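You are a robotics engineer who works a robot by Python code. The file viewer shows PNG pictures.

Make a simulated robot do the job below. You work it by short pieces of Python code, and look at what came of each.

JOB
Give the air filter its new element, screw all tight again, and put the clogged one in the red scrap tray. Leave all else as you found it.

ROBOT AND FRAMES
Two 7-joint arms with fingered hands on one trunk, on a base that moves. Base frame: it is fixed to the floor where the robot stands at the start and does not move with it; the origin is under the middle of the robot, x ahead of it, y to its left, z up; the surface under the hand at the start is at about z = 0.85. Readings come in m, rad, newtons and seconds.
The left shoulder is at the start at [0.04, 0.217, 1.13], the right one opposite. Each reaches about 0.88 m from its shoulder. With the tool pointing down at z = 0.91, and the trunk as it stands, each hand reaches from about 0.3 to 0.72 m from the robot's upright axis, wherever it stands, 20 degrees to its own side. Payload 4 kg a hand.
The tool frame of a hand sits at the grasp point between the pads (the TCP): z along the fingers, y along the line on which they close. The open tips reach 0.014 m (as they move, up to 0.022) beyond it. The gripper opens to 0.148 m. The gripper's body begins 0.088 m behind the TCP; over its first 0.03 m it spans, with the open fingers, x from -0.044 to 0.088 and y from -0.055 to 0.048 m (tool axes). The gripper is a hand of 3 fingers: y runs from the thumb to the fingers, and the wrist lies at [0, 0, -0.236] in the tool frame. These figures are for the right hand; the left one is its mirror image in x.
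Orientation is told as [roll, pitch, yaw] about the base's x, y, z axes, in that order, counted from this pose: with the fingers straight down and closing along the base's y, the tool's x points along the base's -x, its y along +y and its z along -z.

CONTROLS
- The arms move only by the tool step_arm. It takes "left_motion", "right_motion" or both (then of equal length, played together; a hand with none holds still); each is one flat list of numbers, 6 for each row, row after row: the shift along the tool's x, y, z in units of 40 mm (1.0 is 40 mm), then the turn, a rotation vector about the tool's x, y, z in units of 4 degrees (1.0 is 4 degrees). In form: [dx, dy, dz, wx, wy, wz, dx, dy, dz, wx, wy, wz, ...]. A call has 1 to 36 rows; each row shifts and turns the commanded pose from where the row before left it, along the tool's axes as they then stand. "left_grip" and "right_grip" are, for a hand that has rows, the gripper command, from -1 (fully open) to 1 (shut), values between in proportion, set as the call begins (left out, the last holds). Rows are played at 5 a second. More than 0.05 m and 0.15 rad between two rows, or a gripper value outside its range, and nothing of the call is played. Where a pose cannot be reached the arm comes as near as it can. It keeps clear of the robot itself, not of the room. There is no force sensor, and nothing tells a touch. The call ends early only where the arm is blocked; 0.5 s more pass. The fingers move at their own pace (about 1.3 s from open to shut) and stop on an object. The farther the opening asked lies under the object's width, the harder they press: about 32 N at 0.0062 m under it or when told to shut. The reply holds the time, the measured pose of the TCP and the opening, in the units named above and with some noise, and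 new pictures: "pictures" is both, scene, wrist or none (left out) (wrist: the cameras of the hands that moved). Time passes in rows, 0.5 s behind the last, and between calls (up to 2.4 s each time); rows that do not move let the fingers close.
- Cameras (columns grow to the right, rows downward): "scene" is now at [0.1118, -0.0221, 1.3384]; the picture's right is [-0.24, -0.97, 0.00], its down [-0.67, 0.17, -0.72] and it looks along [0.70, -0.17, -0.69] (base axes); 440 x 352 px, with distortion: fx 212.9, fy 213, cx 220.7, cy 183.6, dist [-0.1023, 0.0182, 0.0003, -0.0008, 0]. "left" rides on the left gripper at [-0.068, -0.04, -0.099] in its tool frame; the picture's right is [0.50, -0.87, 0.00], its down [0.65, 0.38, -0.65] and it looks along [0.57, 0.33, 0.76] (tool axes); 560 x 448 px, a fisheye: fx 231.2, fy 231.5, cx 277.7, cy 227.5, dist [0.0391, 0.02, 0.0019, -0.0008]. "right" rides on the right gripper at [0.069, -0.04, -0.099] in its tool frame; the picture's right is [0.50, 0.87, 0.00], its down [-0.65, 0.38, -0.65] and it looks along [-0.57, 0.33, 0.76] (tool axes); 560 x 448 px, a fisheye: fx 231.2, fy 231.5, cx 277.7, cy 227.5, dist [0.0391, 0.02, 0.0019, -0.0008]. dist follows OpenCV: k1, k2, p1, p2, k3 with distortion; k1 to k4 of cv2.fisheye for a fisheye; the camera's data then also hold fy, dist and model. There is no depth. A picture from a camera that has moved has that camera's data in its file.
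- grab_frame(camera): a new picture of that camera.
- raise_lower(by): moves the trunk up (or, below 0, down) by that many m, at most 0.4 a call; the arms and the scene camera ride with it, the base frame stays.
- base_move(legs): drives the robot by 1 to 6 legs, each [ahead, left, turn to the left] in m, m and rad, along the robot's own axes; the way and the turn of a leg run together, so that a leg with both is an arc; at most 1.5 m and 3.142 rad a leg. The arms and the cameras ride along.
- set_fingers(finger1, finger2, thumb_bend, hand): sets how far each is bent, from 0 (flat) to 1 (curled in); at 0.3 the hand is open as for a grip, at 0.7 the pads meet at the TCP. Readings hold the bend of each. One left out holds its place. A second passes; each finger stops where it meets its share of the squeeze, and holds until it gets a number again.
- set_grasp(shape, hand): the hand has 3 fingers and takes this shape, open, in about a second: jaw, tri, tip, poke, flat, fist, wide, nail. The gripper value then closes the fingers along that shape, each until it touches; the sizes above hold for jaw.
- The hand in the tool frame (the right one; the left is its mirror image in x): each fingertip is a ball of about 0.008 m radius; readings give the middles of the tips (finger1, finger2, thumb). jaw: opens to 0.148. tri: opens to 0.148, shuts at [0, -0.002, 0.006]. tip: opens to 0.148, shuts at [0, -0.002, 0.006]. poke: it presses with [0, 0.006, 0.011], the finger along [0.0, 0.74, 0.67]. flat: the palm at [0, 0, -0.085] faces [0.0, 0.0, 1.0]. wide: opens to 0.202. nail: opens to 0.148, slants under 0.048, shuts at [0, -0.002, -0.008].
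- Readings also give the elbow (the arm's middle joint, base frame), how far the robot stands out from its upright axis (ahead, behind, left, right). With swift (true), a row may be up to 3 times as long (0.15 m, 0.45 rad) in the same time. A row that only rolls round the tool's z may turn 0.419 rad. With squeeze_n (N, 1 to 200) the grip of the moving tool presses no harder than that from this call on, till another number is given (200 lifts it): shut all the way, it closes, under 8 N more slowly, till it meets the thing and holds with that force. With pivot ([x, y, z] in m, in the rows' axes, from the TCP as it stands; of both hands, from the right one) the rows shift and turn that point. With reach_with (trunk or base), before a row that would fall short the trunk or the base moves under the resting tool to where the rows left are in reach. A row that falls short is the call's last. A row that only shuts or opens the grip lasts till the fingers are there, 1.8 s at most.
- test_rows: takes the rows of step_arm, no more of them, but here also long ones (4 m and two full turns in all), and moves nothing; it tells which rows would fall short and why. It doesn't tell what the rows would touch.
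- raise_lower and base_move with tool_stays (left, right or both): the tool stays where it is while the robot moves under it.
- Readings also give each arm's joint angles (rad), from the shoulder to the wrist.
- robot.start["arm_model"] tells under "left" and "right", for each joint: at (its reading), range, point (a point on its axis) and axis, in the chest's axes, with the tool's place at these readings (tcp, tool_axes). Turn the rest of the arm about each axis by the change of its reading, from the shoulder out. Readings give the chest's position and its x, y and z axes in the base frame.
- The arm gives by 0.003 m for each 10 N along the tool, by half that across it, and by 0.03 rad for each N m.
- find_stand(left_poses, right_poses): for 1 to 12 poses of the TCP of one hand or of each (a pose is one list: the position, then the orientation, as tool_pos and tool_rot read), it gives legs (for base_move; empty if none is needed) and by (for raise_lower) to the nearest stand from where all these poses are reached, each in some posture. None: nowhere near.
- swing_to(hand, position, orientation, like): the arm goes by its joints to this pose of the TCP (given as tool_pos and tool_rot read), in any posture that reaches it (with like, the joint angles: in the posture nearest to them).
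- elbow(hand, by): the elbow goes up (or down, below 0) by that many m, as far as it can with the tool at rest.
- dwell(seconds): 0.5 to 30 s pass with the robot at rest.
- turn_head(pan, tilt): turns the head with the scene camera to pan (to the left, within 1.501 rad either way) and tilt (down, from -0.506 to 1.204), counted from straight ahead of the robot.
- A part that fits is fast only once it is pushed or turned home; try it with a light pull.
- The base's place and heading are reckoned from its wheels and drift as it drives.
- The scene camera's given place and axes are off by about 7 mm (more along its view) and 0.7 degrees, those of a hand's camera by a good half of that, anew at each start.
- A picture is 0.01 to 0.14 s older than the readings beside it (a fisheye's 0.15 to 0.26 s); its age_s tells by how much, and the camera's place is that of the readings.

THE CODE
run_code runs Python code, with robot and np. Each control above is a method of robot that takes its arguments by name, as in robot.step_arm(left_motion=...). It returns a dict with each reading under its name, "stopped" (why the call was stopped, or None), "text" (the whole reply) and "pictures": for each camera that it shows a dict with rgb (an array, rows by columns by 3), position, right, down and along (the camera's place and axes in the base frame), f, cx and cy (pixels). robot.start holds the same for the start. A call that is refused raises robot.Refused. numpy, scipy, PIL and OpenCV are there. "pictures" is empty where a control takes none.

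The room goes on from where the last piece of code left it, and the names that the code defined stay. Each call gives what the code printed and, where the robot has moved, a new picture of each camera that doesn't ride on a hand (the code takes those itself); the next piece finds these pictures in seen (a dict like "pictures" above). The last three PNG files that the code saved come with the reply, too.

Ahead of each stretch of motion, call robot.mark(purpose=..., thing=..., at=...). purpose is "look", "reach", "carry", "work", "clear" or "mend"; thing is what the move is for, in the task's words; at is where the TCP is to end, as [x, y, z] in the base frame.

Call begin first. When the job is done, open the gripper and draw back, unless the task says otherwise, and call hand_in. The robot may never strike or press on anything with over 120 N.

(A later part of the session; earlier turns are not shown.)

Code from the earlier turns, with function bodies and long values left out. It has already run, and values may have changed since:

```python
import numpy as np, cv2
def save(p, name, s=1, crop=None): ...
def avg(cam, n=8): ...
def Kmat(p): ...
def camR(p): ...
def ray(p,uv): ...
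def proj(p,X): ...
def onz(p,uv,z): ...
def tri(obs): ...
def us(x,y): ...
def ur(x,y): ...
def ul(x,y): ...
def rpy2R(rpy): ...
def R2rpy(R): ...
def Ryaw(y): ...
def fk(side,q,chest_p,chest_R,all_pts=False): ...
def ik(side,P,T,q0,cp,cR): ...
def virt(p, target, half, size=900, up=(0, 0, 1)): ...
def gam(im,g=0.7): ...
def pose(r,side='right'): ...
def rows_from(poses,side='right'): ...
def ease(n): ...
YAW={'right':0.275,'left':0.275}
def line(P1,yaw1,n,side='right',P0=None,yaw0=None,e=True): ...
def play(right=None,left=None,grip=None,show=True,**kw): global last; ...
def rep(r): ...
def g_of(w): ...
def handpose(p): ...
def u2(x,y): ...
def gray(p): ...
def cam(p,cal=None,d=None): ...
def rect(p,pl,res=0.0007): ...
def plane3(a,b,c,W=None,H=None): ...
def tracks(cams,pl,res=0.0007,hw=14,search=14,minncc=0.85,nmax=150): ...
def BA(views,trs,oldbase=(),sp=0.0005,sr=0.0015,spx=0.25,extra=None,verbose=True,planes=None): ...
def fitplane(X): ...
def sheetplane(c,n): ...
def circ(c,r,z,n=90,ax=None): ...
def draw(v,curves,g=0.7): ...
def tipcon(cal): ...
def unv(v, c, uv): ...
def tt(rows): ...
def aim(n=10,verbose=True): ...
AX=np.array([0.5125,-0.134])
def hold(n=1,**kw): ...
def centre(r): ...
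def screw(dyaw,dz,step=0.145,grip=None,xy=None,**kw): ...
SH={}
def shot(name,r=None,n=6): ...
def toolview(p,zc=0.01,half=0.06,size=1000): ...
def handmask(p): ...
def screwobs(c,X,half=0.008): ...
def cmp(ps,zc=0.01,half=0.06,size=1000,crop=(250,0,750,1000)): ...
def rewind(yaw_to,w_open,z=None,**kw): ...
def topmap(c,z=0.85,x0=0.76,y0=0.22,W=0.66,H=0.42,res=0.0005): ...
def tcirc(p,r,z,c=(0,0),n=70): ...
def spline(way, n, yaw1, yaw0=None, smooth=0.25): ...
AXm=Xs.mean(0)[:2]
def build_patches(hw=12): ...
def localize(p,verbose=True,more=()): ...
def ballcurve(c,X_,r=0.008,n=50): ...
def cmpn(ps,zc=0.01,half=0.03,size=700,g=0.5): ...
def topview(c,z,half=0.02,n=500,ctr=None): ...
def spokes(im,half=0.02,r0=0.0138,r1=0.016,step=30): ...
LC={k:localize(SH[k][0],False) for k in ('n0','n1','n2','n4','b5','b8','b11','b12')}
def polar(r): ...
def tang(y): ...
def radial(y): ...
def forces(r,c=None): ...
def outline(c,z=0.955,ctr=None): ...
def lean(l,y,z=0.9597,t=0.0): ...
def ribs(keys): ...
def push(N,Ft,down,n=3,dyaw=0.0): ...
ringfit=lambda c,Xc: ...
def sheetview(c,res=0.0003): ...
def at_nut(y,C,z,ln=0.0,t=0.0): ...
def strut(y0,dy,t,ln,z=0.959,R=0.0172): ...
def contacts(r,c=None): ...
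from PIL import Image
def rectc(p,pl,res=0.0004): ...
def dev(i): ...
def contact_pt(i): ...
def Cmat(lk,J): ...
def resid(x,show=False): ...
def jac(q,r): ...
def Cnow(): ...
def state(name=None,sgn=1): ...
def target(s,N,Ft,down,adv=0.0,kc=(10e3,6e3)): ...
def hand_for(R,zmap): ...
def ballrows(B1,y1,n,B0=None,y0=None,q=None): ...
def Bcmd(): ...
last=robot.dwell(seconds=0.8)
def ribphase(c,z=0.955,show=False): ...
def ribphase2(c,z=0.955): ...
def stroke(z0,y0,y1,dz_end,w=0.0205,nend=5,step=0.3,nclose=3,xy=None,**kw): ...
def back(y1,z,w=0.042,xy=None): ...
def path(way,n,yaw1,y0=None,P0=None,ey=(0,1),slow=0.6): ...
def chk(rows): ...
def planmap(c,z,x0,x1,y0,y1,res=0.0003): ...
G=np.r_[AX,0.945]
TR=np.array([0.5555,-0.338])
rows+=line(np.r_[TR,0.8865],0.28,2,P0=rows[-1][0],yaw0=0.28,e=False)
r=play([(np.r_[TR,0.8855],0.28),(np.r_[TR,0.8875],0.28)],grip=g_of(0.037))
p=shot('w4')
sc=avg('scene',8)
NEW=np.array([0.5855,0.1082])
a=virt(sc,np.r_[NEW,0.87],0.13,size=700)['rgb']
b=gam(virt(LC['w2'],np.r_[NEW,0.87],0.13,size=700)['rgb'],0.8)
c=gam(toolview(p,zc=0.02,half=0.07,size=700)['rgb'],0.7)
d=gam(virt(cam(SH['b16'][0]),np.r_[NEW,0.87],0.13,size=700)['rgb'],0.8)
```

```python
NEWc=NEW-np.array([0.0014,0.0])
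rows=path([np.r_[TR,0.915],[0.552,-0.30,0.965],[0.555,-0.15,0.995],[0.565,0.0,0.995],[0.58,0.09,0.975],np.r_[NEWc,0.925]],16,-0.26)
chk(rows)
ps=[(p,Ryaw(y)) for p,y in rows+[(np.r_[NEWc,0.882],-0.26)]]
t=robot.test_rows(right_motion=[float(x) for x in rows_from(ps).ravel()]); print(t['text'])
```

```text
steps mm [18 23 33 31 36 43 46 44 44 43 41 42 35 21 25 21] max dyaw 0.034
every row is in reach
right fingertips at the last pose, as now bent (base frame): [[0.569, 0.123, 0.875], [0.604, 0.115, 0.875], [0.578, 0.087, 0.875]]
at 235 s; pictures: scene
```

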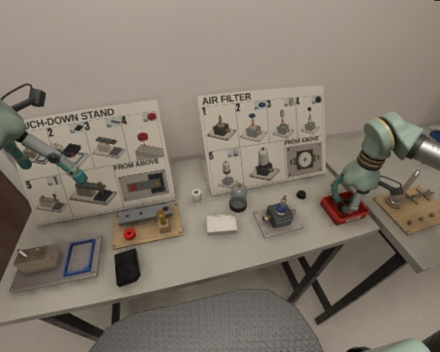

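```python
r0=[(np.r_[TR,0.893],0.28),(np.r_[TR,0.908],0.28)]
rows=r0+path([[0.554,-0.33,0.94],[0.552,-0.29,0.972],[0.555,-0.15,0.995],[0.565,0.0,0.995],[0.58,0.09,0.975],np.r_[NEWc,0.925]],16,-0.26,P0=r0[-1][0],y0=0.28,slow=0.5)
chk(rows)
robot.mark(purpose='reach',thing='new element',at=[NEWc[0],NEWc[1],0.882])
r=play(rows,grip=g_of(0.046)); print(polar(r))
p=shot('x0'); LC['x0']=localize(p)
c=LC['x0']
v=virt(c,np.r_[NEW,0.87],0.045,size=900)
Image.fromarray(topview(c,0.8794,half=0.025,n=700,ctr=NEW)).save('b.png')
save(p,'a.png',2)
```

```text
steps mm [ 6 15 20 23 31 31 36 40 41 41 41 40 38 40 35 21 25 23] max dyaw 0.034
t 239.3 stopped None | P [0.5833 0.111  0.9224] yaw cmd -0.260 dP mm [-0.8  2.8 -2.6] dR [-0.002 -0.     0.006]
   w 0.047 bend [0.58, 0.57, 0.57] tips [[0.0277, 0.0163, 0.0064], [-0.0269, 0.0161, 0.0061], [0.0006, -0.031, 0.0064]] q [1.482, 0.236, -1.337, 1.333, -2.48, 2.187, 2.405]
[(32.1, 0.3, 6.4), (31.3, -0.5, 6.1), (31.0, 0.6, 6.4)]
x0 cam-derived hand [0.5847 0.1109 0.9217] [-0.0035 -0.0002 -0.2554]
loc: n 26 screws [0.51] [] med 0.09 | hand [0.5847 0.1125 0.9215] tilt [-0.0016  0.0011] yaw -0.2543 | hand-axis mm [ 70.73 246.57]
at 239 s; pictures: scene, b.png, a.png
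```

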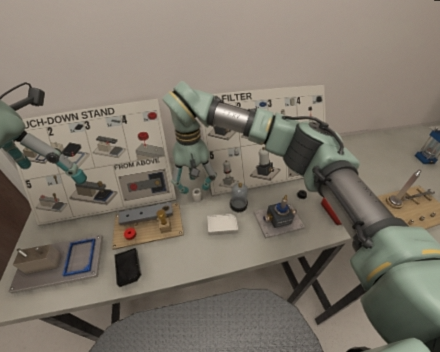

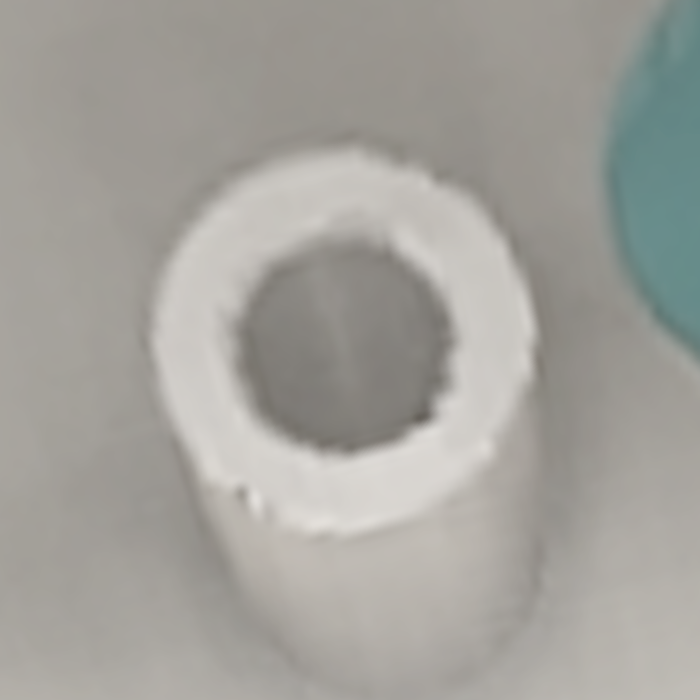

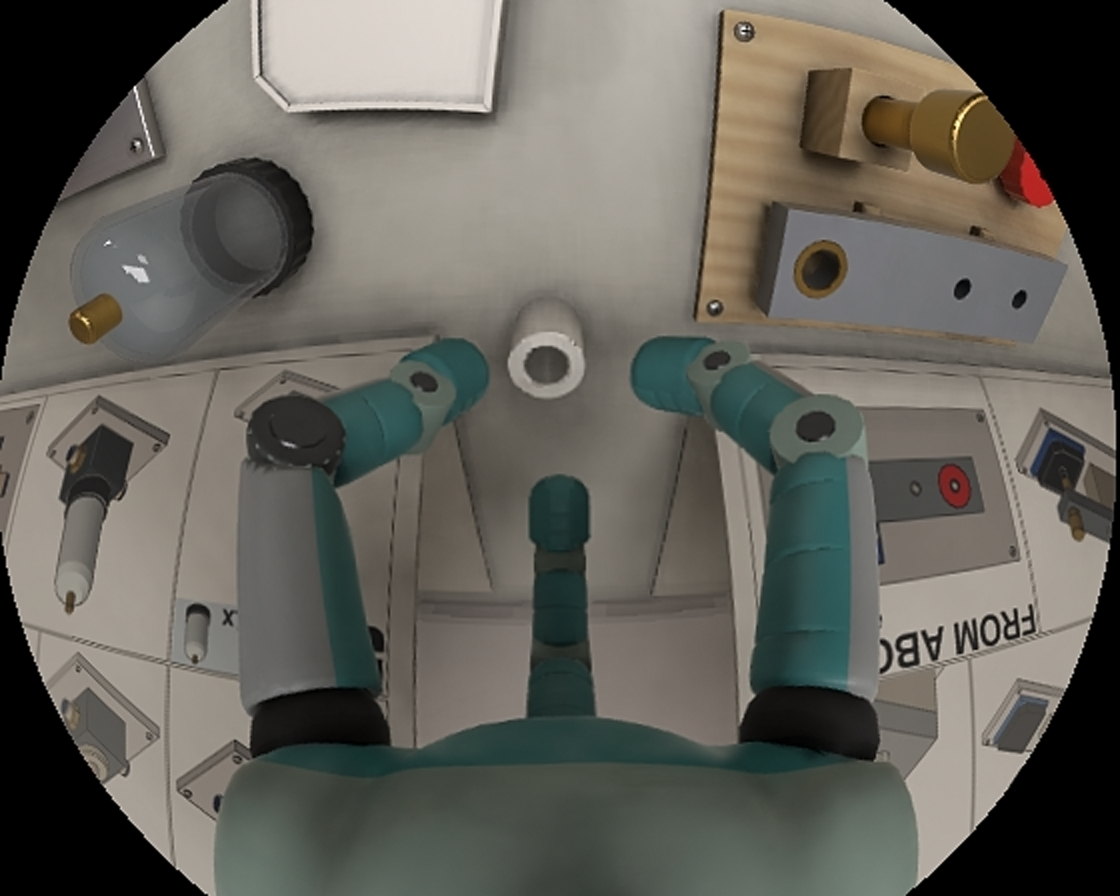

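```python
NEW=np.array([0.5861,0.1085]); G=np.array([0.5852,0.1066,0.8822])
r=play(line(G,-0.26,4),grip=g_of(0.04)); print(polar(r))
p=shot('x1'); LC['x1']=c=localize(p)
print('hand-element mm',(c['P'][:2]-NEW)*1000)
Image.fromarray(np.hstack([topview(c,0.8794,half=0.025,n=700,ctr=NEW),gam(toolview(p,zc=0.015,half=0.04,size=700)['rgb'],0.8)])).save('a.png')
```

```text
t 241.3 stopped None | P [0.5847 0.1075 0.8783] yaw cmd -0.260 dP mm [-0.5  0.9 -3.9] dR [-0.004  0.     0.007]
   w 0.0395 bend [0.6, 0.6, 0.59] tips [[0.0233, 0.0145, 0.0054], [-0.0241, 0.0147, 0.0051], [-0.001, -0.0274, 0.0068]] q [1.403, 0.244, -1.342, 1.332, -2.506, 2.119, 2.426]
[(27.4, 0.9, 5.4), (28.2, -0.7, 5.1), (27.4, -1.0, 6.8)]
x1 cam-derived hand [0.5873 0.1077 0.8796] [-0.0035  0.002  -0.2538]
loc: n 13 screws [] [] med 0.1 | hand [0.5859 0.1095 0.8782] tilt [-0.0033  0.0046] yaw -0.2555 | hand-axis mm [ 72.02 243.57]
hand-element mm [-0.1563  1.0074]
at 241 s; pictures: scene, a.png
```

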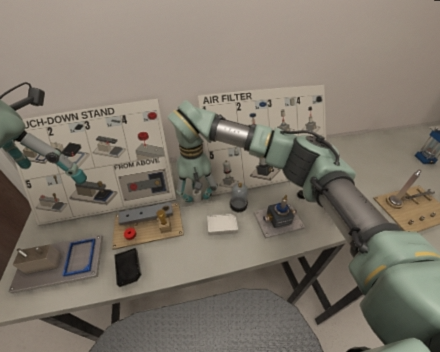

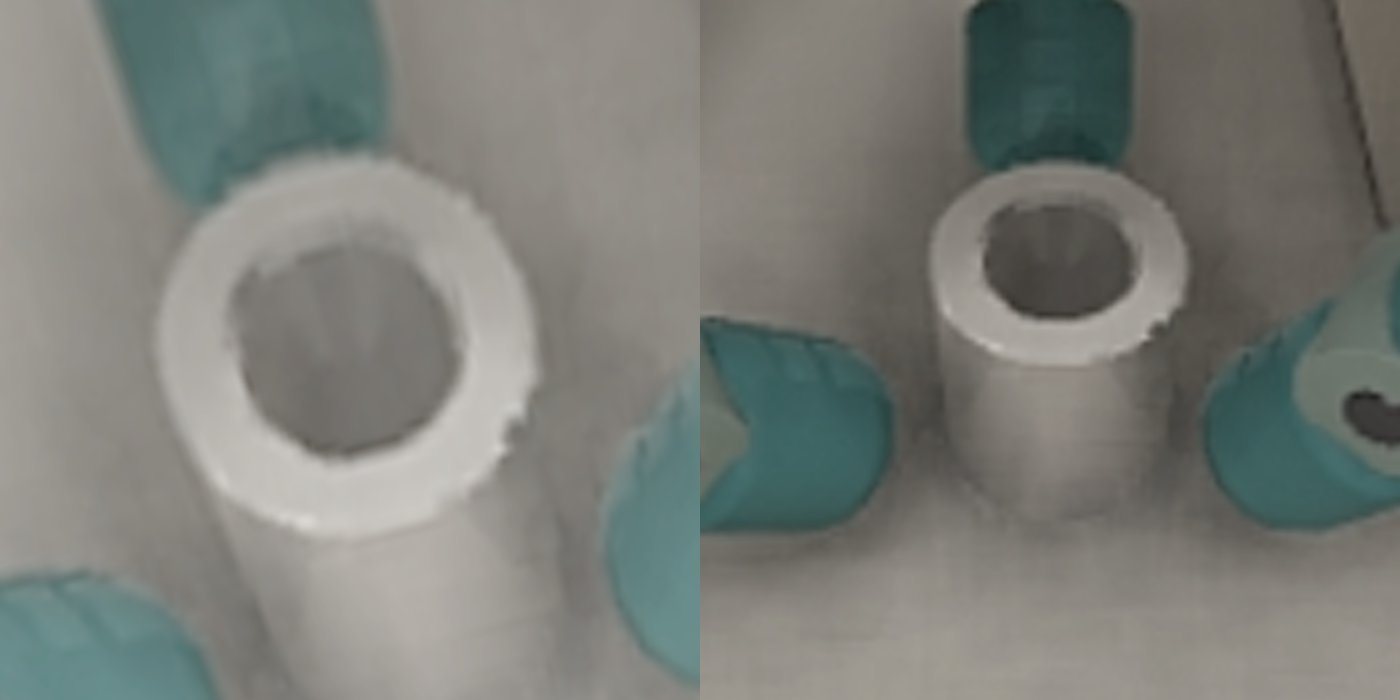

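```python
G=np.array([0.5853,0.1059,0.8825])
r=play([(G,-0.26)]*3,grip=g_of(0.0225)); print(polar(r))
p=shot('x2'); LC['x2']=c=localize(p); print('hand-element mm',(c['P'][:2]-NEW)*1000)
rows=path([np.r_[G[:2],0.91],[0.582,0.10,0.965],[0.57,0.055,1.005],[0.54,-0.04,1.015],[0.517,-0.12,1.01],np.r_[AX,1.003]],14,0.7,ey=(0.3,1))
chk(rows)
robot.mark(purpose='carry',thing='new element',at=[AX[0],AX[1],0.9435])
r=play(rows); print(polar(r))
p=shot('x3'); LC['x3']=localize(p)
save(np.hstack([gam(toolview(SH['w2'][0],zc=0.03,half=0.045,size=750)['rgb'],0.7),gam(toolview(p,zc=0.03,half=0.045,size=750)['rgb'],0.7)]),'a.png')
```

```text
t 243.2 stopped None | P [0.5862 0.1071 0.8805] yaw cmd -0.260 dP mm [ 0.9  1.2 -2. ] dR [-0.004  0.     0.006]
   w 0.0247 bend [0.66, 0.64, 0.63] tips [[0.0144, 0.0091, 0.0043], [-0.0174, 0.0082, 0.0049], [0.0004, -0.0177, 0.005]] q [1.403, 0.246, -1.342, 1.335, -2.505, 2.119, 2.426]
[(17.0, 0.7, 4.3), (19.2, 1.6, 4.9), (17.7, 0.4, 5.0)]
x2 cam-derived hand [0.5866 0.1088 0.8794] [-0.003   0.0028 -0.2523]
loc: n 13 screws [] [] med 0.1 | hand [0.5861 0.1077 0.8786] tilt [-0.0032  0.0042] yaw -0.2536 | hand-axis mm [ 72.22 241.78]
hand-element mm [ 0.0492 -0.7759]
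steps mm [13 18 24 26 28 33 30 33 32 29 27 23 18 13] max dyaw 0.098
t 247.3 stopped None | P [ 0.514  -0.1348  0.9997] yaw cmd 0.700 dP mm [ 1.5 -0.8 -3.3] dR [ 0.002  0.003 -0.001]
   w 0.0251 bend [0.66, 0.64, 0.63] tips [[0.015, 0.0087, 0.005], [-0.0174, 0.0082, 0.0049], [0.0004, -0.0191, 0.0047]] q [1.74, 0.934, -1.426, 2.009, -2.15, 2.224, 1.461]
[(17.3, 0.0, 5.0), (19.2, 1.6, 4.9), (19.1, 0.4, 4.7)]
x3 cam-derived hand [ 0.5149 -0.1341  0.9992] [ 0.0011 -0.0003  0.6993]
loc: n 44 screws [0.22, 0.69, 0.88, 0.83] [0.81 0.79] med 0.1 | hand [ 0.5144 -0.1348  0.9995] tilt [-0.0006  0.0021] yaw 0.6986 | hand-axis mm [ 0.44 -0.78]
at 247 s; pictures: scene, a.png
```

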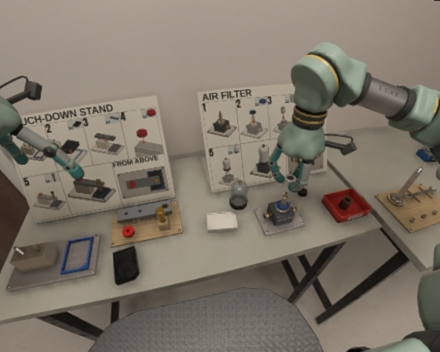

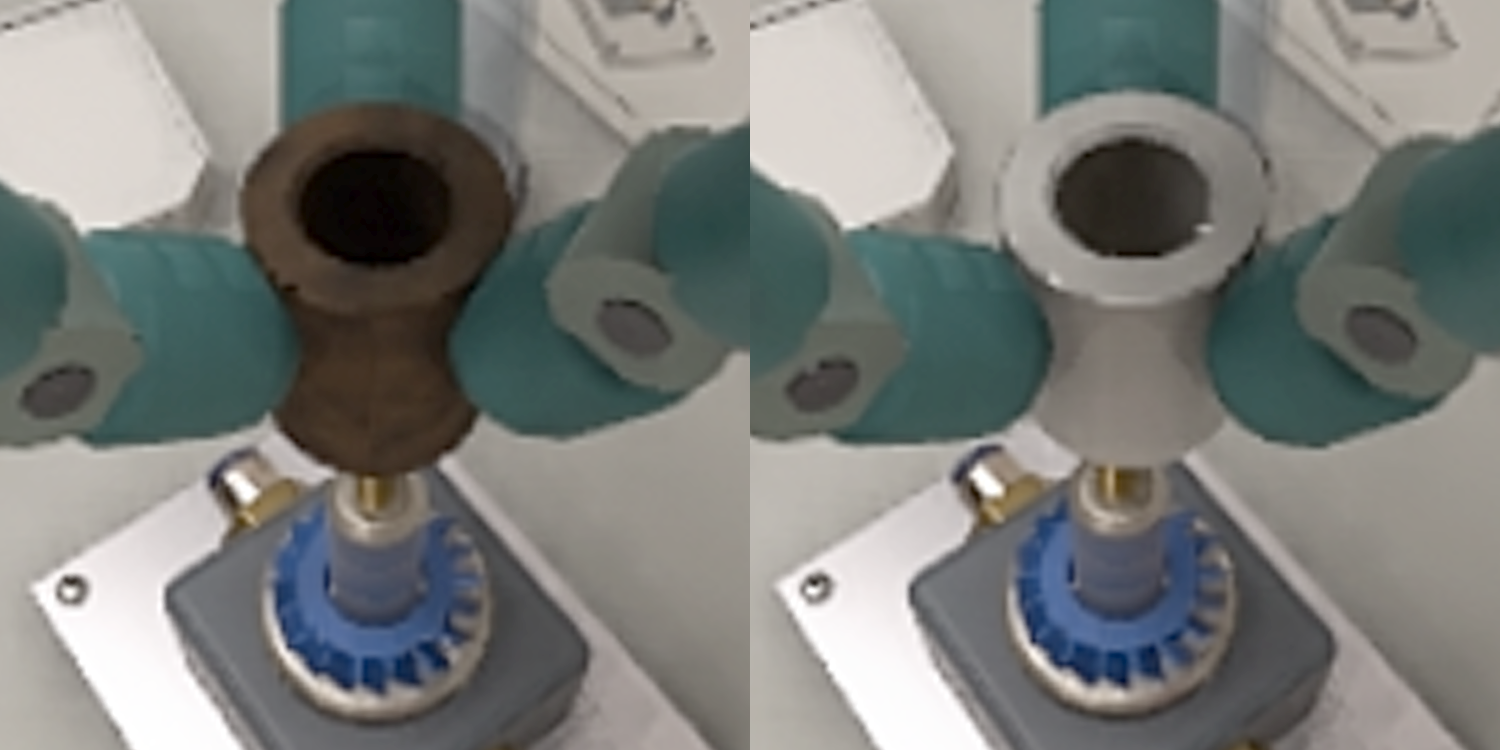

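```python
XY=AX+[-0.0008,0.0004]
zs=[0.995,0.986,0.979,0.974,0.970,0.964,0.957,0.951,0.9465,0.9435]
rows=[(np.r_[XY,z],0.7+0.06*k) for k,z in enumerate(zs)]
r=play(rows); print(polar(r))
p=shot('x4'); LC['x4']=c=localize(p); contacts(last,c)
v=virt(c,np.r_[AXm,0.93],0.04,size=900)
Image.fromarray(draw(v,[circ(AXm,0.0133,0.942),circ(AXm,0.0133,0.9095),circ(AXm,0.003,0.955,20)],0.8)).save('a.png')
```

```text
t 249.9 stopped None | P [ 0.5125 -0.1342  0.9405] yaw cmd 1.240 dP mm [ 0.8 -0.6 -3. ] dR [0.001 0.006 0.006]
   w 0.0248 bend [0.65, 0.65, 0.63] tips [[0.0151, 0.0093, 0.0047], [-0.0157, 0.0096, 0.0052], [0.0005, -0.0183, 0.0057]] q [1.653, 0.953, -1.511, 2.054, -2.154, 2.042, 1.021]
[(17.7, 0.5, 4.7), (18.4, -0.5, 5.2), (18.3, 0.5, 5.7)]
x4 cam-derived hand [ 0.5136 -0.1343  0.9396] [0.0033 0.0027 1.2463]
loc: n 21 screws [0.8, 0.91] [0.15 0.31] med 0.12 | hand [ 0.5144 -0.1346  0.9396] tilt [-0.0011  0.0014] yaw 1.2435 | hand-axis mm [ 0.48 -0.54]
   nut in tool [-0.4  0.6] R 17.7 lead 2 z 0.9332 | R 17.8 lead -1 z 0.9326 | R 18.9 lead -1 z 0.9321
at 250 s; pictures: scene, a.png
```

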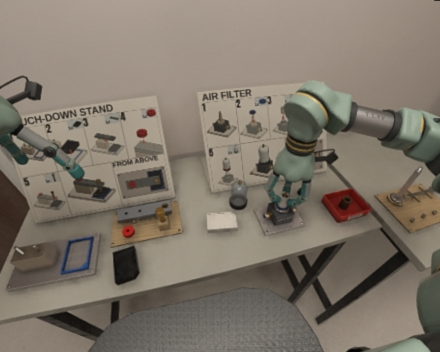

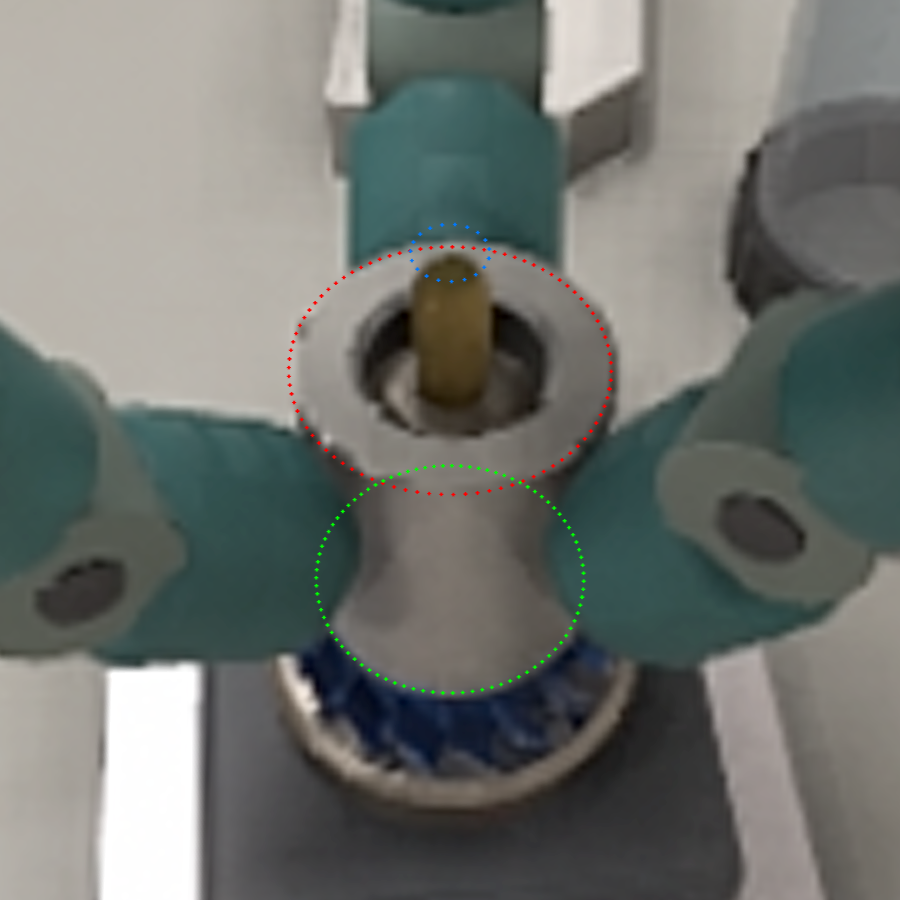

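```python
def fitcircle_dark(c,z,ctr0,r0=0.0131):
    global AXm
    keep=AXm.copy(); AXm=np.array(ctr0,float)
    try: out=ribphase2(c,z)
    finally: AXm=keep
    return out
print(fitcircle_dark(LC['v3'],0.8598,[0.614,-0.2245]))
a=topview(LC['v3'],0.8598,half=0.02,n=500,ctr=np.array([0.614,-0.2245])); b=topview(LC['w3'],0.8598,half=0.02,n=500,ctr=np.array([0.614,-0.2245]))
for im in (a,b): cv2.drawMarker(im,(250,250),(255,0,0),cv2.MARKER_CROSS,20,1)
robot.mark(purpose='clear',thing='new element',at=[AX[0],AX[1],0.98])
y=YAW['right']
r=play([(np.r_[XY,0.9415],y),(np.r_[XY,0.9425],y),(np.r_[XY,0.946],y)],grip=g_of(0.044)); print(polar(r))
p=shot('x5'); LC['x5']=c=localize(p)
v=virt(c,np.r_[AXm,0.93],0.035,size=500)
Image.fromarray(np.hstack([a,b,draw(v,[circ(AXm,0.0133,0.942),circ(AXm,0.0133,0.9095)],0.8)])).save('a.png')
```

```text
ph 9.3 amp 0.27 n 72 ctr [-0.5 -0.3] r 13.12 rms 0.10
t 251.1 stopped None | P [ 0.5133 -0.1332  0.9436] yaw cmd 1.240 dP mm [ 1.6  0.4 -2.4] dR [0.001 0.002 0.004]
   w 0.0436 bend [0.58, 0.58, 0.58] tips [[0.026, 0.0151, 0.0063], [-0.0259, 0.0144, 0.0058], [-0.0004, -0.0299, 0.0059]] q [1.658, 0.951, -1.508, 2.054, -2.152, 2.046, 1.023]
[(30.1, 0.1, 6.3), (29.6, 0.5, 5.8), (29.9, -0.4, 5.9)]
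x5 cam-derived hand [ 0.5141 -0.1332  0.9424] [0.0018 0.0025 1.2452]
loc: n 22 screws [0.65, 0.8, 0.89] [0.24 0.28] med 0.11 | hand [ 0.5146 -0.1331  0.941 ] tilt [-0.0008  0.0019] yaw 1.2478 | hand-axis mm [0.64 0.93]
at 251 s; pictures: scene, a.png
```

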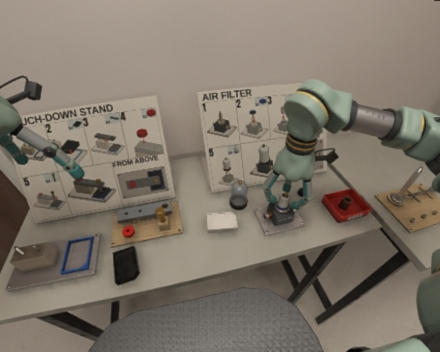

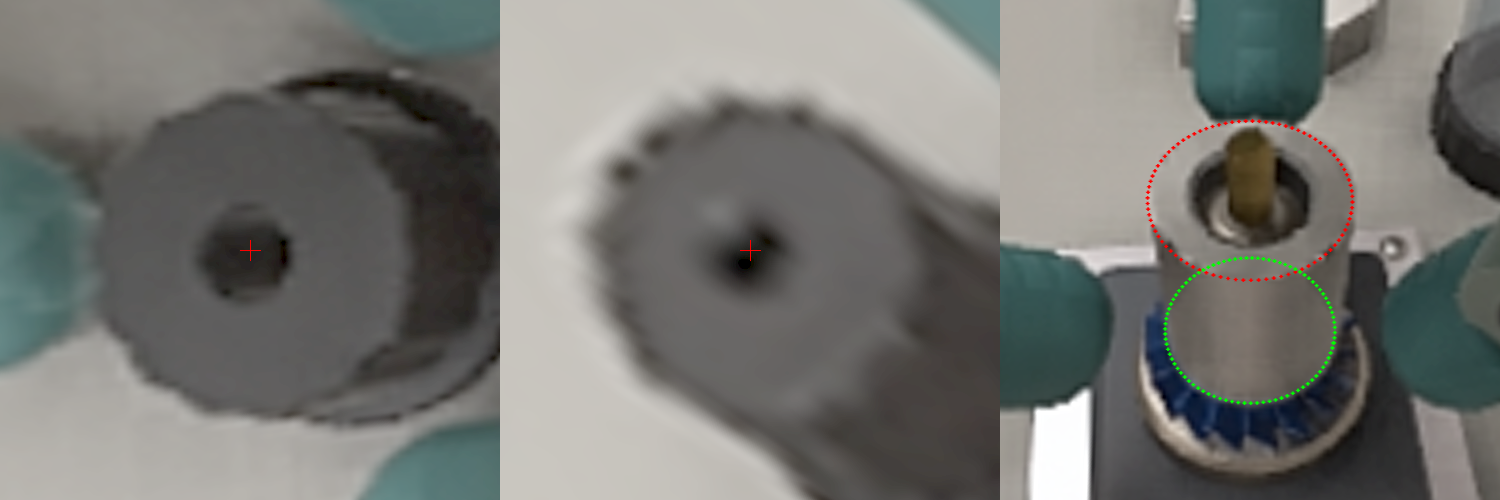

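```python
NUTm=np.array([0.6136,-0.2246]); NP=np.array([0.6108,-0.2248])
up=np.r_[AX,0.976]
rows=line(up,1.24,2,e=False)+path([np.r_[AX+0.08*(NP-AX),0.993],np.r_[AX+0.55*(NP-AX),0.988],np.r_[AX+0.95*(NP-AX),0.935],np.r_[NP,0.90],np.r_[NP,0.882]],10,1.1,P0=up,y0=1.24)
rows+=line(np.r_[NP,0.8685],1.1,2,P0=rows[-1][0],yaw0=1.1,e=False)
chk(rows)
robot.mark(purpose='reach',thing='knurled nut of the air filter',at=[NP[0],NP[1],0.8685])
r=play(rows); print(polar(r))
p=shot('y0'); LC['y0']=c=localize(p); print('hand-nut mm',(c['P'][:2]-NUTm)*1000, fitcircle_dark(c,0.8598,NUTm))
save(gam(toolview(p,half=0.05)['rgb'],0.6),'a.png')
```

```text
steps mm [15 15 14 13 24 28 26 30 26 23 18 12  7  7] max dyaw 0.014
t 254.5 stopped None | P [ 0.6109 -0.2248  0.865 ] yaw cmd 1.100 dP mm [ 0.1  0.  -3.5] dR [-0.     0.001  0.004]
   w 0.0434 bend [0.58, 0.58, 0.59] tips [[0.026, 0.0151, 0.0063], [-0.0259, 0.0144, 0.0058], [-0.0004, -0.0299, 0.0059]] q [1.517, 1.033, -1.574, 1.655, -2.187, 1.845, 0.782]
[(30.1, 0.1, 6.3), (29.6, 0.5, 5.8), (29.9, -0.4, 5.9)]
y0 cam-derived hand [ 0.6125 -0.2253  0.8646] [0.0028 0.0023 1.1036]
loc: n 6 screws [0.35, 0.49] [] med 0.1 | hand [ 0.6134 -0.2253  0.8641] tilt [-0.0025  0.0038] yaw 1.1039 | hand-axis mm [ 99.45 -91.19]
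hand-nut mm [-0.2212 -0.6518] ph 8.6 amp 0.35 n 79 ctr [ 0.2 -0.1] r 13.12 rms 0.09
at 254 s; pictures: scene, a.png
```

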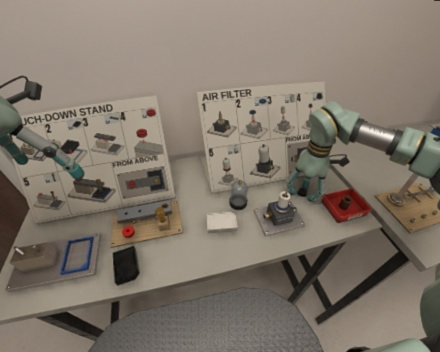

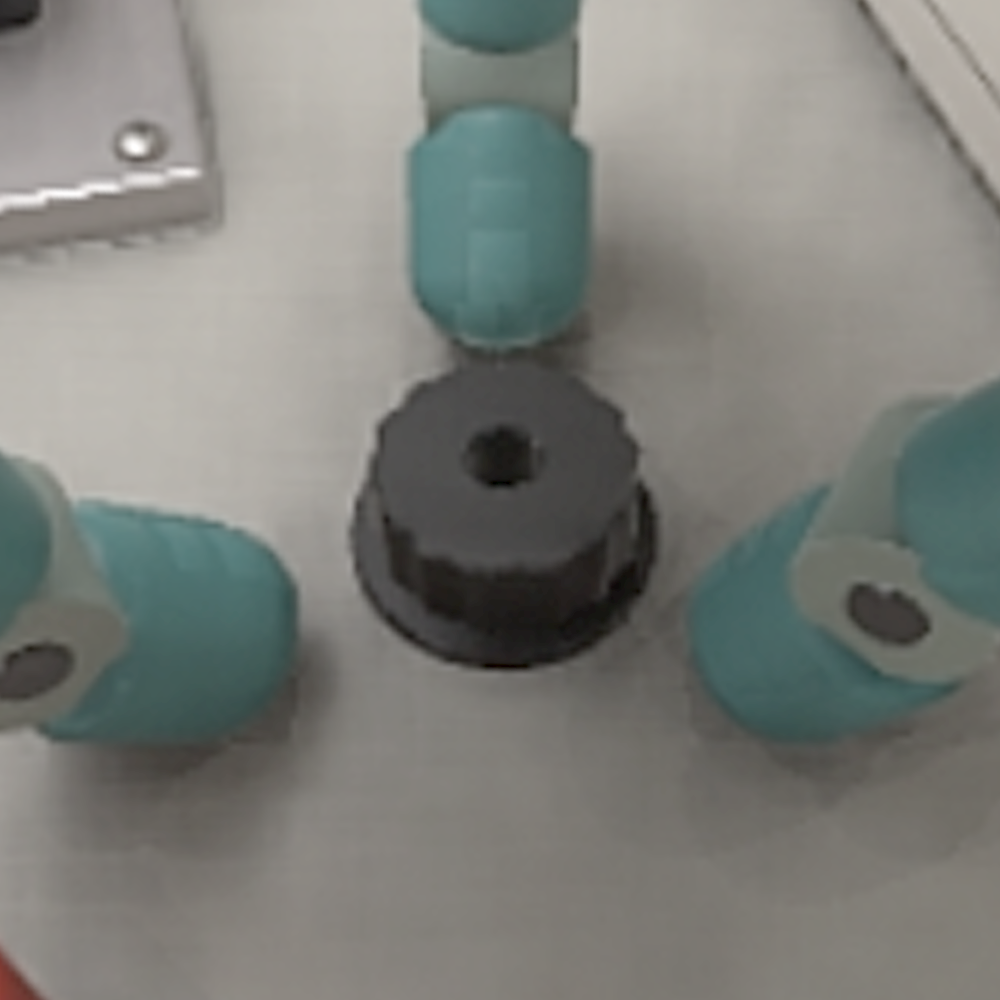

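```python
G=np.r_[NP+[0.0002,0.0005],0.8685]
r=play([(G,1.1)]*3,grip=g_of(0.022)); print(polar(r))
p=shot('y1'); LC['y1']=c=localize(p); print('hand-nut mm',(c['P'][:2]-NUTm)*1000, fitcircle_dark(c,0.8598,NUTm))
rows=path([np.r_[NP,0.90],np.r_[AX+0.93*(NP-AX),0.95],np.r_[AX+0.55*(NP-AX),0.993],np.r_[AX+0.1*(NP-AX),0.995],np.r_[AX,0.982]],14,4.2,ey=(0.22,1))
chk(rows)
robot.mark(purpose='carry',thing='knurled nut of the air filter',at=[AX[0],AX[1],0.965])
r=play(rows,swift=True); print(polar(r))
p=shot('y2'); LC['y2']=localize(p)
save(np.hstack([gam(toolview(SH['y1'][0],zc=0.012,half=0.035,size=750)['rgb'],0.6),gam(toolview(p,zc=0.012,half=0.035,size=750)['rgb'],0.6)]),'a.png')
```

```text
t 255.6 stopped None | P [ 0.6124 -0.2242  0.864 ] yaw cmd 1.100 dP mm [ 1.4  0.1 -4.5] dR [-0.     0.001  0.004]
   w 0.0295 bend [0.66, 0.66, 0.63] tips [[0.0149, 0.0099, 0.0033], [-0.0162, 0.0096, 0.0036], [0.0005, -0.0171, 0.0031]] q [1.515, 1.031, -1.574, 1.653, -2.187, 1.843, 0.782]
[(17.9, 1.1, 3.3), (18.8, -0.2, 3.6), (17.1, 0.5, 3.1)]
y1 cam-derived hand [ 0.6126 -0.2243  0.8639] [0.0019 0.001  1.1013]
loc: n 5 screws [0.36, 0.53] [] med 0.07 | hand [ 0.6135 -0.2244  0.8633] tilt [-0.0022  0.0026] yaw 1.1018 | hand-axis mm [ 99.53 -90.38]
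hand-nut mm [-0.149   0.1599] None
steps mm [ 9 12 15 18 20 19 23 23 19 20 19 14 11 10] max dyaw 0.284
t 259.1 stopped None | P [ 0.5131 -0.1345  0.9777] yaw cmd 4.200 dP mm [ 0.6 -0.5 -4.3] dR [0.004 0.005 0.003]
   w 0.0292 bend [0.65, 0.66, 0.63] tips [[0.0164, 0.0097, 0.0041], [-0.015, 0.0089, 0.0042], [0.0005, -0.0171, 0.0031]] q [1.967, 0.937, -1.805, 2.028, -1.92, 1.876, -1.894]
[(19.1, 0.2, 4.1), (17.4, -0.2, 4.2), (17.1, 0.5, 3.1)]
y2 cam-derived hand [ 0.5139 -0.1346  0.9781] [-0.0073 -0.0006 -2.0815]
loc: n 38 screws [0.89, 0.42, 0.85] [0.3  0.55] med 0.13 | hand [ 0.5137 -0.1344  0.9782] tilt [0.0042 0.0057] yaw -2.0877 | hand-axis mm [-0.2  -0.39]
at 259 s; pictures: scene, a.png
```

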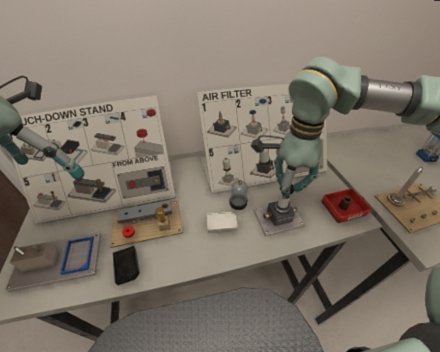

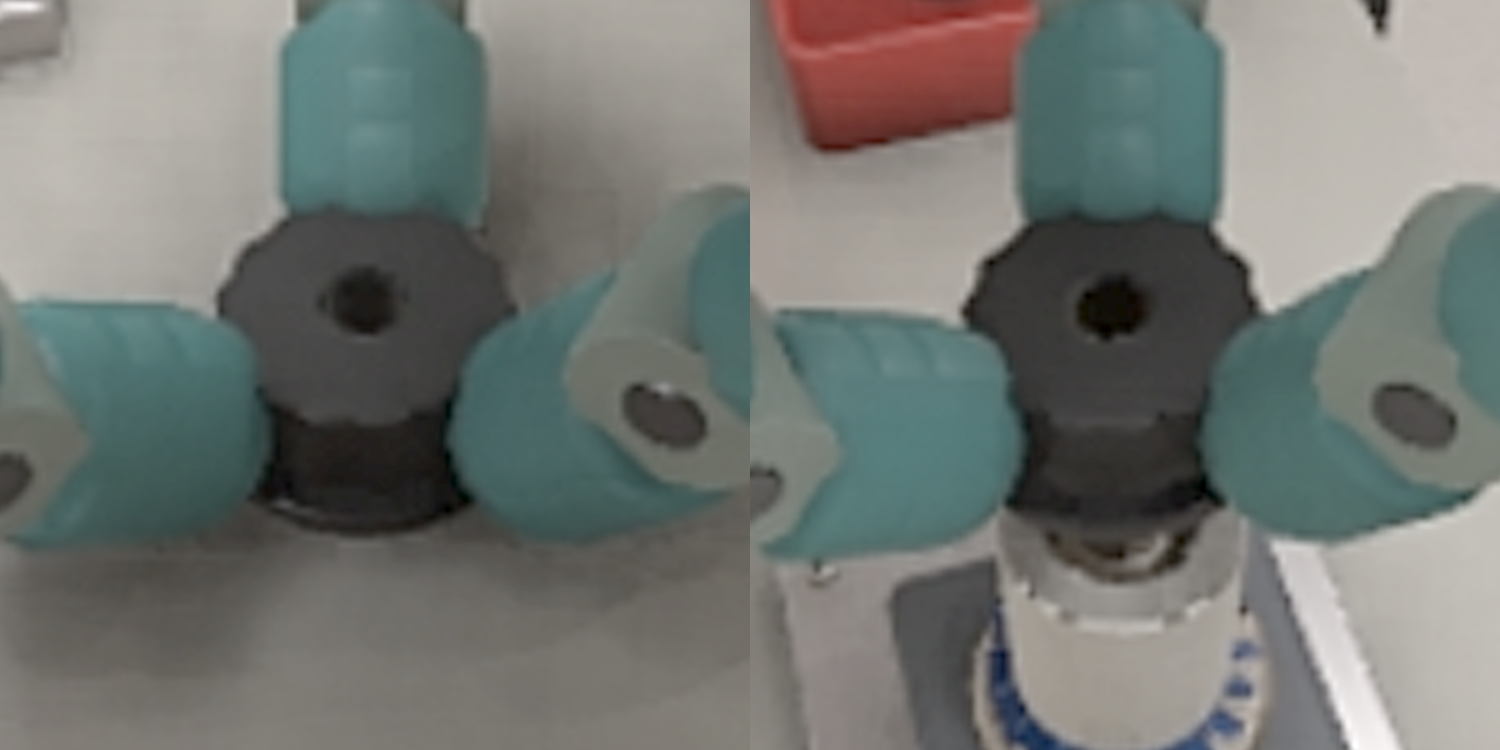

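```python
c=LC['y2']; zt=c['P'][2]-0.0035
print(ribphase2(c,zt))
ims=[topview(c,zt,half=0.02,n=600),topview(LC['p5'],0.955,half=0.02,n=600)]
for im in ims:
    cv2.drawMarker(im,(300,300),(255,0,0),cv2.MARKER_CROSS,20,1); cv2.circle(im,(300,300),int(13.1*15),(0,255,0),1)
Image.fromarray(np.hstack(ims)).save('a.png')
```

```text
ph 25.4 amp 0.39 n 101 ctr [ 0.7 -1.2] r 13.17 rms 0.13
at 259 s; pictures: a.png
```

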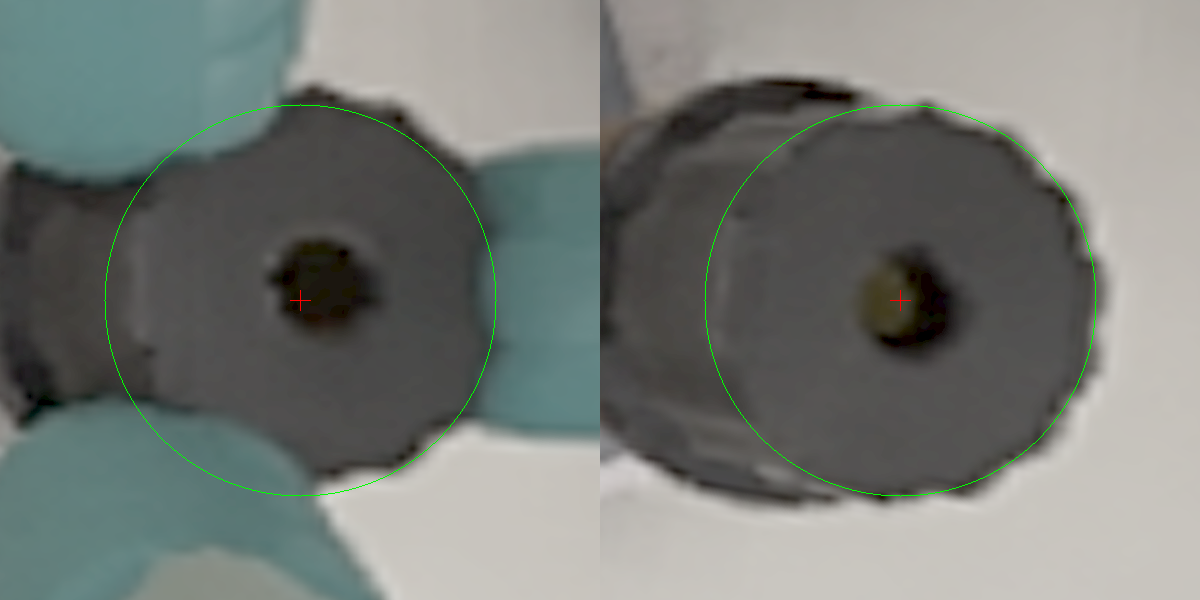

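```python
XY=AX+[-0.0009,0.0005]
rows=[(np.r_[XY,z],4.2) for z in (0.978,0.9745,0.9715,0.968,0.9645)]
r=play(rows); print(polar(r))
s=state('y3'); LC['y3']=c=localize(s['p']); contacts(last,c); zt=c['P'][2]-0.0035; print(zt,ribphase2(c,zt))
save(gam(toolview(s['p'],zc=0.012,half=0.035,size=750)['rgb'],0.6),'a.png')
```

```text
t 260.4 stopped None | P [ 0.513  -0.1341  0.9632] yaw cmd 4.200 dP mm [ 1.4 -0.6 -1.3] dR [ 0.001 -0.003  0.004]
   w 0.0283 bend [0.65, 0.66, 0.63] tips [[0.0164, 0.0097, 0.0041], [-0.0138, 0.009, 0.0039], [0.0001, -0.0174, 0.0041]] q [1.934, 0.942, -1.81, 2.049, -1.946, 1.843, -1.864]
[(19.1, 0.2, 4.1), (16.5, -0.9, 3.9), (17.4, 0.1, 4.1)]
thumb: R 16.4 ang 2 zmap 0.9566 rho 17.4 tz 4.1 b 0.63 | on nut: N -8 Ft(ccw) -4 down 1 |F| 9 | thumb radial -8 | dP [ 1.2 -1.5  0.1]
loc: n 33 screws [0.88, 0.87] [0.22 0.84] med 0.1 | hand [ 0.5132 -0.1342  0.964 ] tilt [ 0.0042 -0.0014] yaw -2.0776 | hand-axis mm [-0.72 -0.18]
   nut in tool [0.5 0.5] R 18.4 lead 1 z 0.9581 | R 16.6 lead -2 z 0.9582 | R 18.0 lead 2 z 0.9581
0.9604606339862911 ph 1.1 amp 0.39 n 103 ctr [ 0.1 -0.3] r 13.17 rms 0.10
at 260 s; pictures: scene, a.png
```

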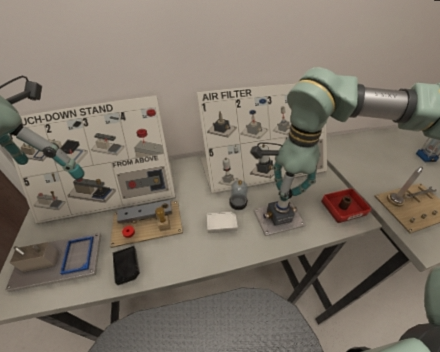

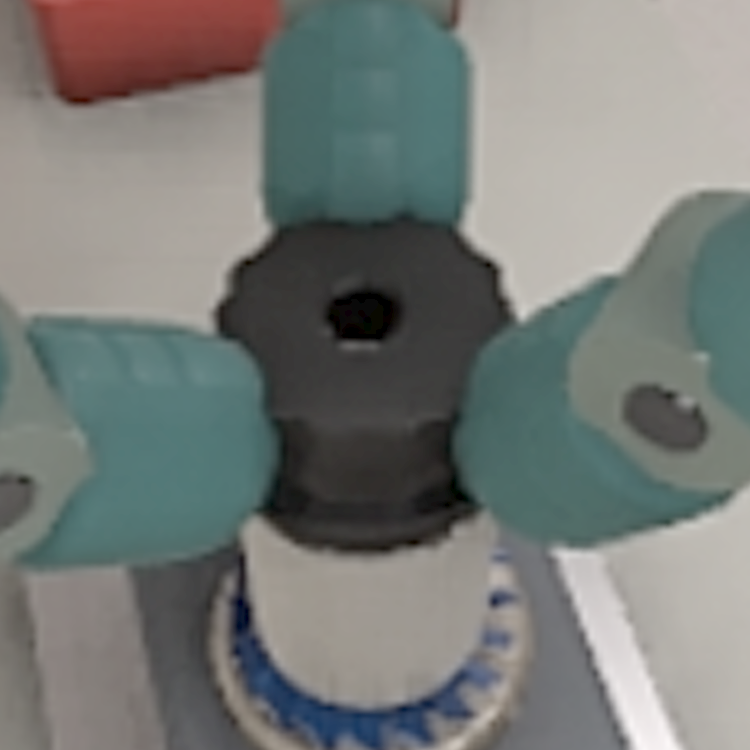

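```python
robot.mark(purpose='work',thing='knurled nut of the air filter',at=[AX[0],AX[1],0.961])
P1=np.r_[AX,0.961]
rows=line(P1,4.2-0.58,4,e=False); rows+=line(P1,-0.75,16,P0=P1,yaw0=4.2-0.58,e=False)
r=play(rows); print(polar(r))
s=state('y4'); LC['y4']=c=localize(s['p']); contacts(last,c)
for z in (0.9582,0.959): print(z,ribphase2(c,z))
print('ref',ribphase2(LC['u4'],0.958),'|',ribphase2(LC['v0'],0.959))
save(gam(toolview(s['p'],zc=0.012,half=0.035,size=750)['rgb'],0.6),'a.png')
```

```text
t 265.1 stopped None | P [ 0.5126 -0.1345  0.9627] yaw cmd -0.750 dP mm [ 0.1 -0.5  1.7] dR [ 0.002 -0.005  0.01 ]
   w 0.028 bend [0.66, 0.66, 0.63] tips [[0.0164, 0.0097, 0.0041], [-0.0143, 0.0089, 0.0048], [0.0001, -0.0174, 0.0041]] q [1.443, 0.916, -1.154, 2.047, -2.416, 2.403, 2.798]
[(19.1, 0.2, 4.1), (16.8, -0.6, 4.8), (17.4, 0.1, 4.1)]
thumb: R 17.1 ang 7 zmap 0.9558 rho 17.4 tz 4.1 b 0.63 | on nut: N 5 Ft(ccw) -4 down 9 |F| 11 | thumb radial 4 | dP [ 1.5 -1.1  2.9]
loc: n 37 screws [0.71, 0.76, 0.88] [0.02 0.11] med 0.09 | hand [ 0.5145 -0.1341  0.9614] tilt [ 0.0056 -0.0051] yaw -0.7282 | hand-axis mm [ 0.61 -0.  ]
   nut in tool [ 0.5 -0.4] R 18.9 lead -2 z 0.9556 | R 17.5 lead 0 z 0.9549 | R 17.0 lead 2 z 0.9554
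0.9582 ph 24.0 amp 0.36 n 106 ctr [0.9 0.4] r 13.11 rms 0.09
0.959 ph 23.9 amp 0.35 n 105 ctr [0.2 0.5] r 13.06 rms 0.08
ref ph 13.6 amp 0.34 n 145 ctr [0.5 0.4] r 13.12 rms 0.06 | ph 9.8 amp 0.33 n 142 ctr [0.4 0.4] r 13.12 rms 0.07
at 265 s; pictures: scene, a.png
```

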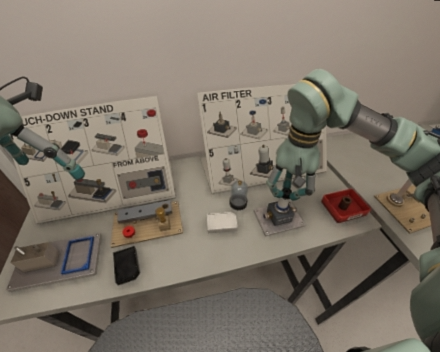

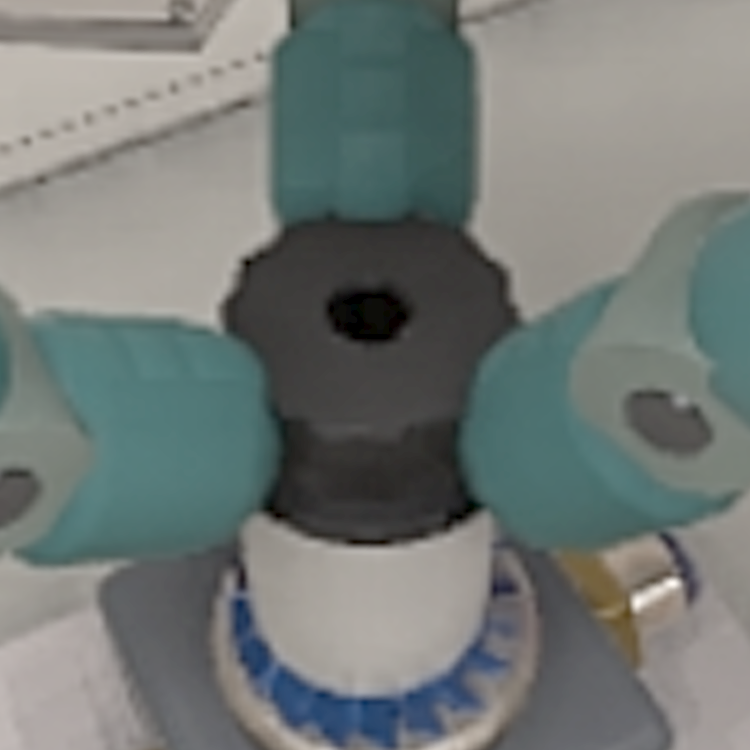

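```python
r=back(5.2,0.9622)
s=state('y5'); LC['y5']=c=localize(s['p']); print(ribphase2(c,0.9585))
r=stroke(0.9618,5.2,-0.75,0,nend=0,w=0.021); print(polar(r))
s=state('y6'); LC['y6']=c=localize(s['p']); contacts(last,c)
for z in (0.957,0.958): print(z,ribphase2(c,z))
save(np.hstack([gam(toolview(SH[k][0],zc=0.012,half=0.035,size=750)['rgb'],0.6) for k in ('y5','y6')]),'a.png')
```

```text
t 269.3 stopped None | P [ 0.5135 -0.1344  0.959 ] yaw cmd 5.200 dP mm [ 1.  -0.4 -3.2] dR [-0.001 -0.003  0.007]
   w 0.0427 bend [0.59, 0.59, 0.58] tips [[0.025, 0.0156, 0.0057], [-0.0255, 0.0138, 0.0059], [0.0002, -0.0289, 0.006]] q [1.99, 0.929, -1.906, 2.051, -1.899, 1.763, -2.838]
thumb: R 28.1 ang 3 zmap 0.9502 rho 28.9 tz 6.0 b 0.58 | on nut: N -10 Ft(ccw) -6 down -11 |F| 16 | thumb radial -10 | dP [ 1.2 -1.1 -2. ]
loc: n 32 screws [0.83, 0.39, 0.67, 0.89] [0.18 0.04] med 0.07 | hand [ 0.5139 -0.1343  0.9579] tilt [ 0.0004 -0.0011] yaw -1.0777 | hand-axis mm [-0.02 -0.21]
ph 22.2 amp 0.32 n 131 ctr [0.2 0.1] r 13.10 rms 0.08
t 275.2 stopped None | P [ 0.5129 -0.1326  0.9596] yaw cmd -0.750 dP mm [ 0.4  1.4 -2.2] dR [0.006 0.004 0.008]
   w 0.0264 bend [0.67, 0.68, 0.63] tips [[0.0128, 0.0084, 0.0026], [-0.0121, 0.0078, 0.0037], [-0.0004, -0.0168, 0.0038]] q [1.478, 0.923, -1.194, 2.04, -2.365, 2.365, 2.82]
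[(15.3, 0.9, 2.6), (14.4, -0.7, 3.7), (16.8, -0.4, 3.8)]
thumb: R 15.9 ang 8 zmap 0.9536 rho 16.8 tz 3.8 b 0.63 | on nut: N -7 Ft(ccw) -10 down -6 |F| 13 | thumb radial -8 | dP [ 1.7 -0.5 -0.5]
loc: n 36 screws [0.79, 0.78, 0.9] [0.21 0.09 0.05] med 0.09 | hand [ 0.5142 -0.1341  0.9589] tilt [0.0063 0.0051] yaw -0.7314 | hand-axis mm [ 0.23 -0.01]
   nut in tool [ 0.1 -0.2] R 15.3 lead -1 z 0.9546 | R 14.6 lead 0 z 0.9533 | R 16.7 lead 0 z 0.9533
0.957 ph 21.4 amp 0.34 n 95 ctr [0.9 0.3] r 13.09 rms 0.12
0.958 ph 21.6 amp 0.33 n 97 ctr [0.1 0.5] r 13.01 rms 0.15
at 275 s; pictures: scene, a.png
```

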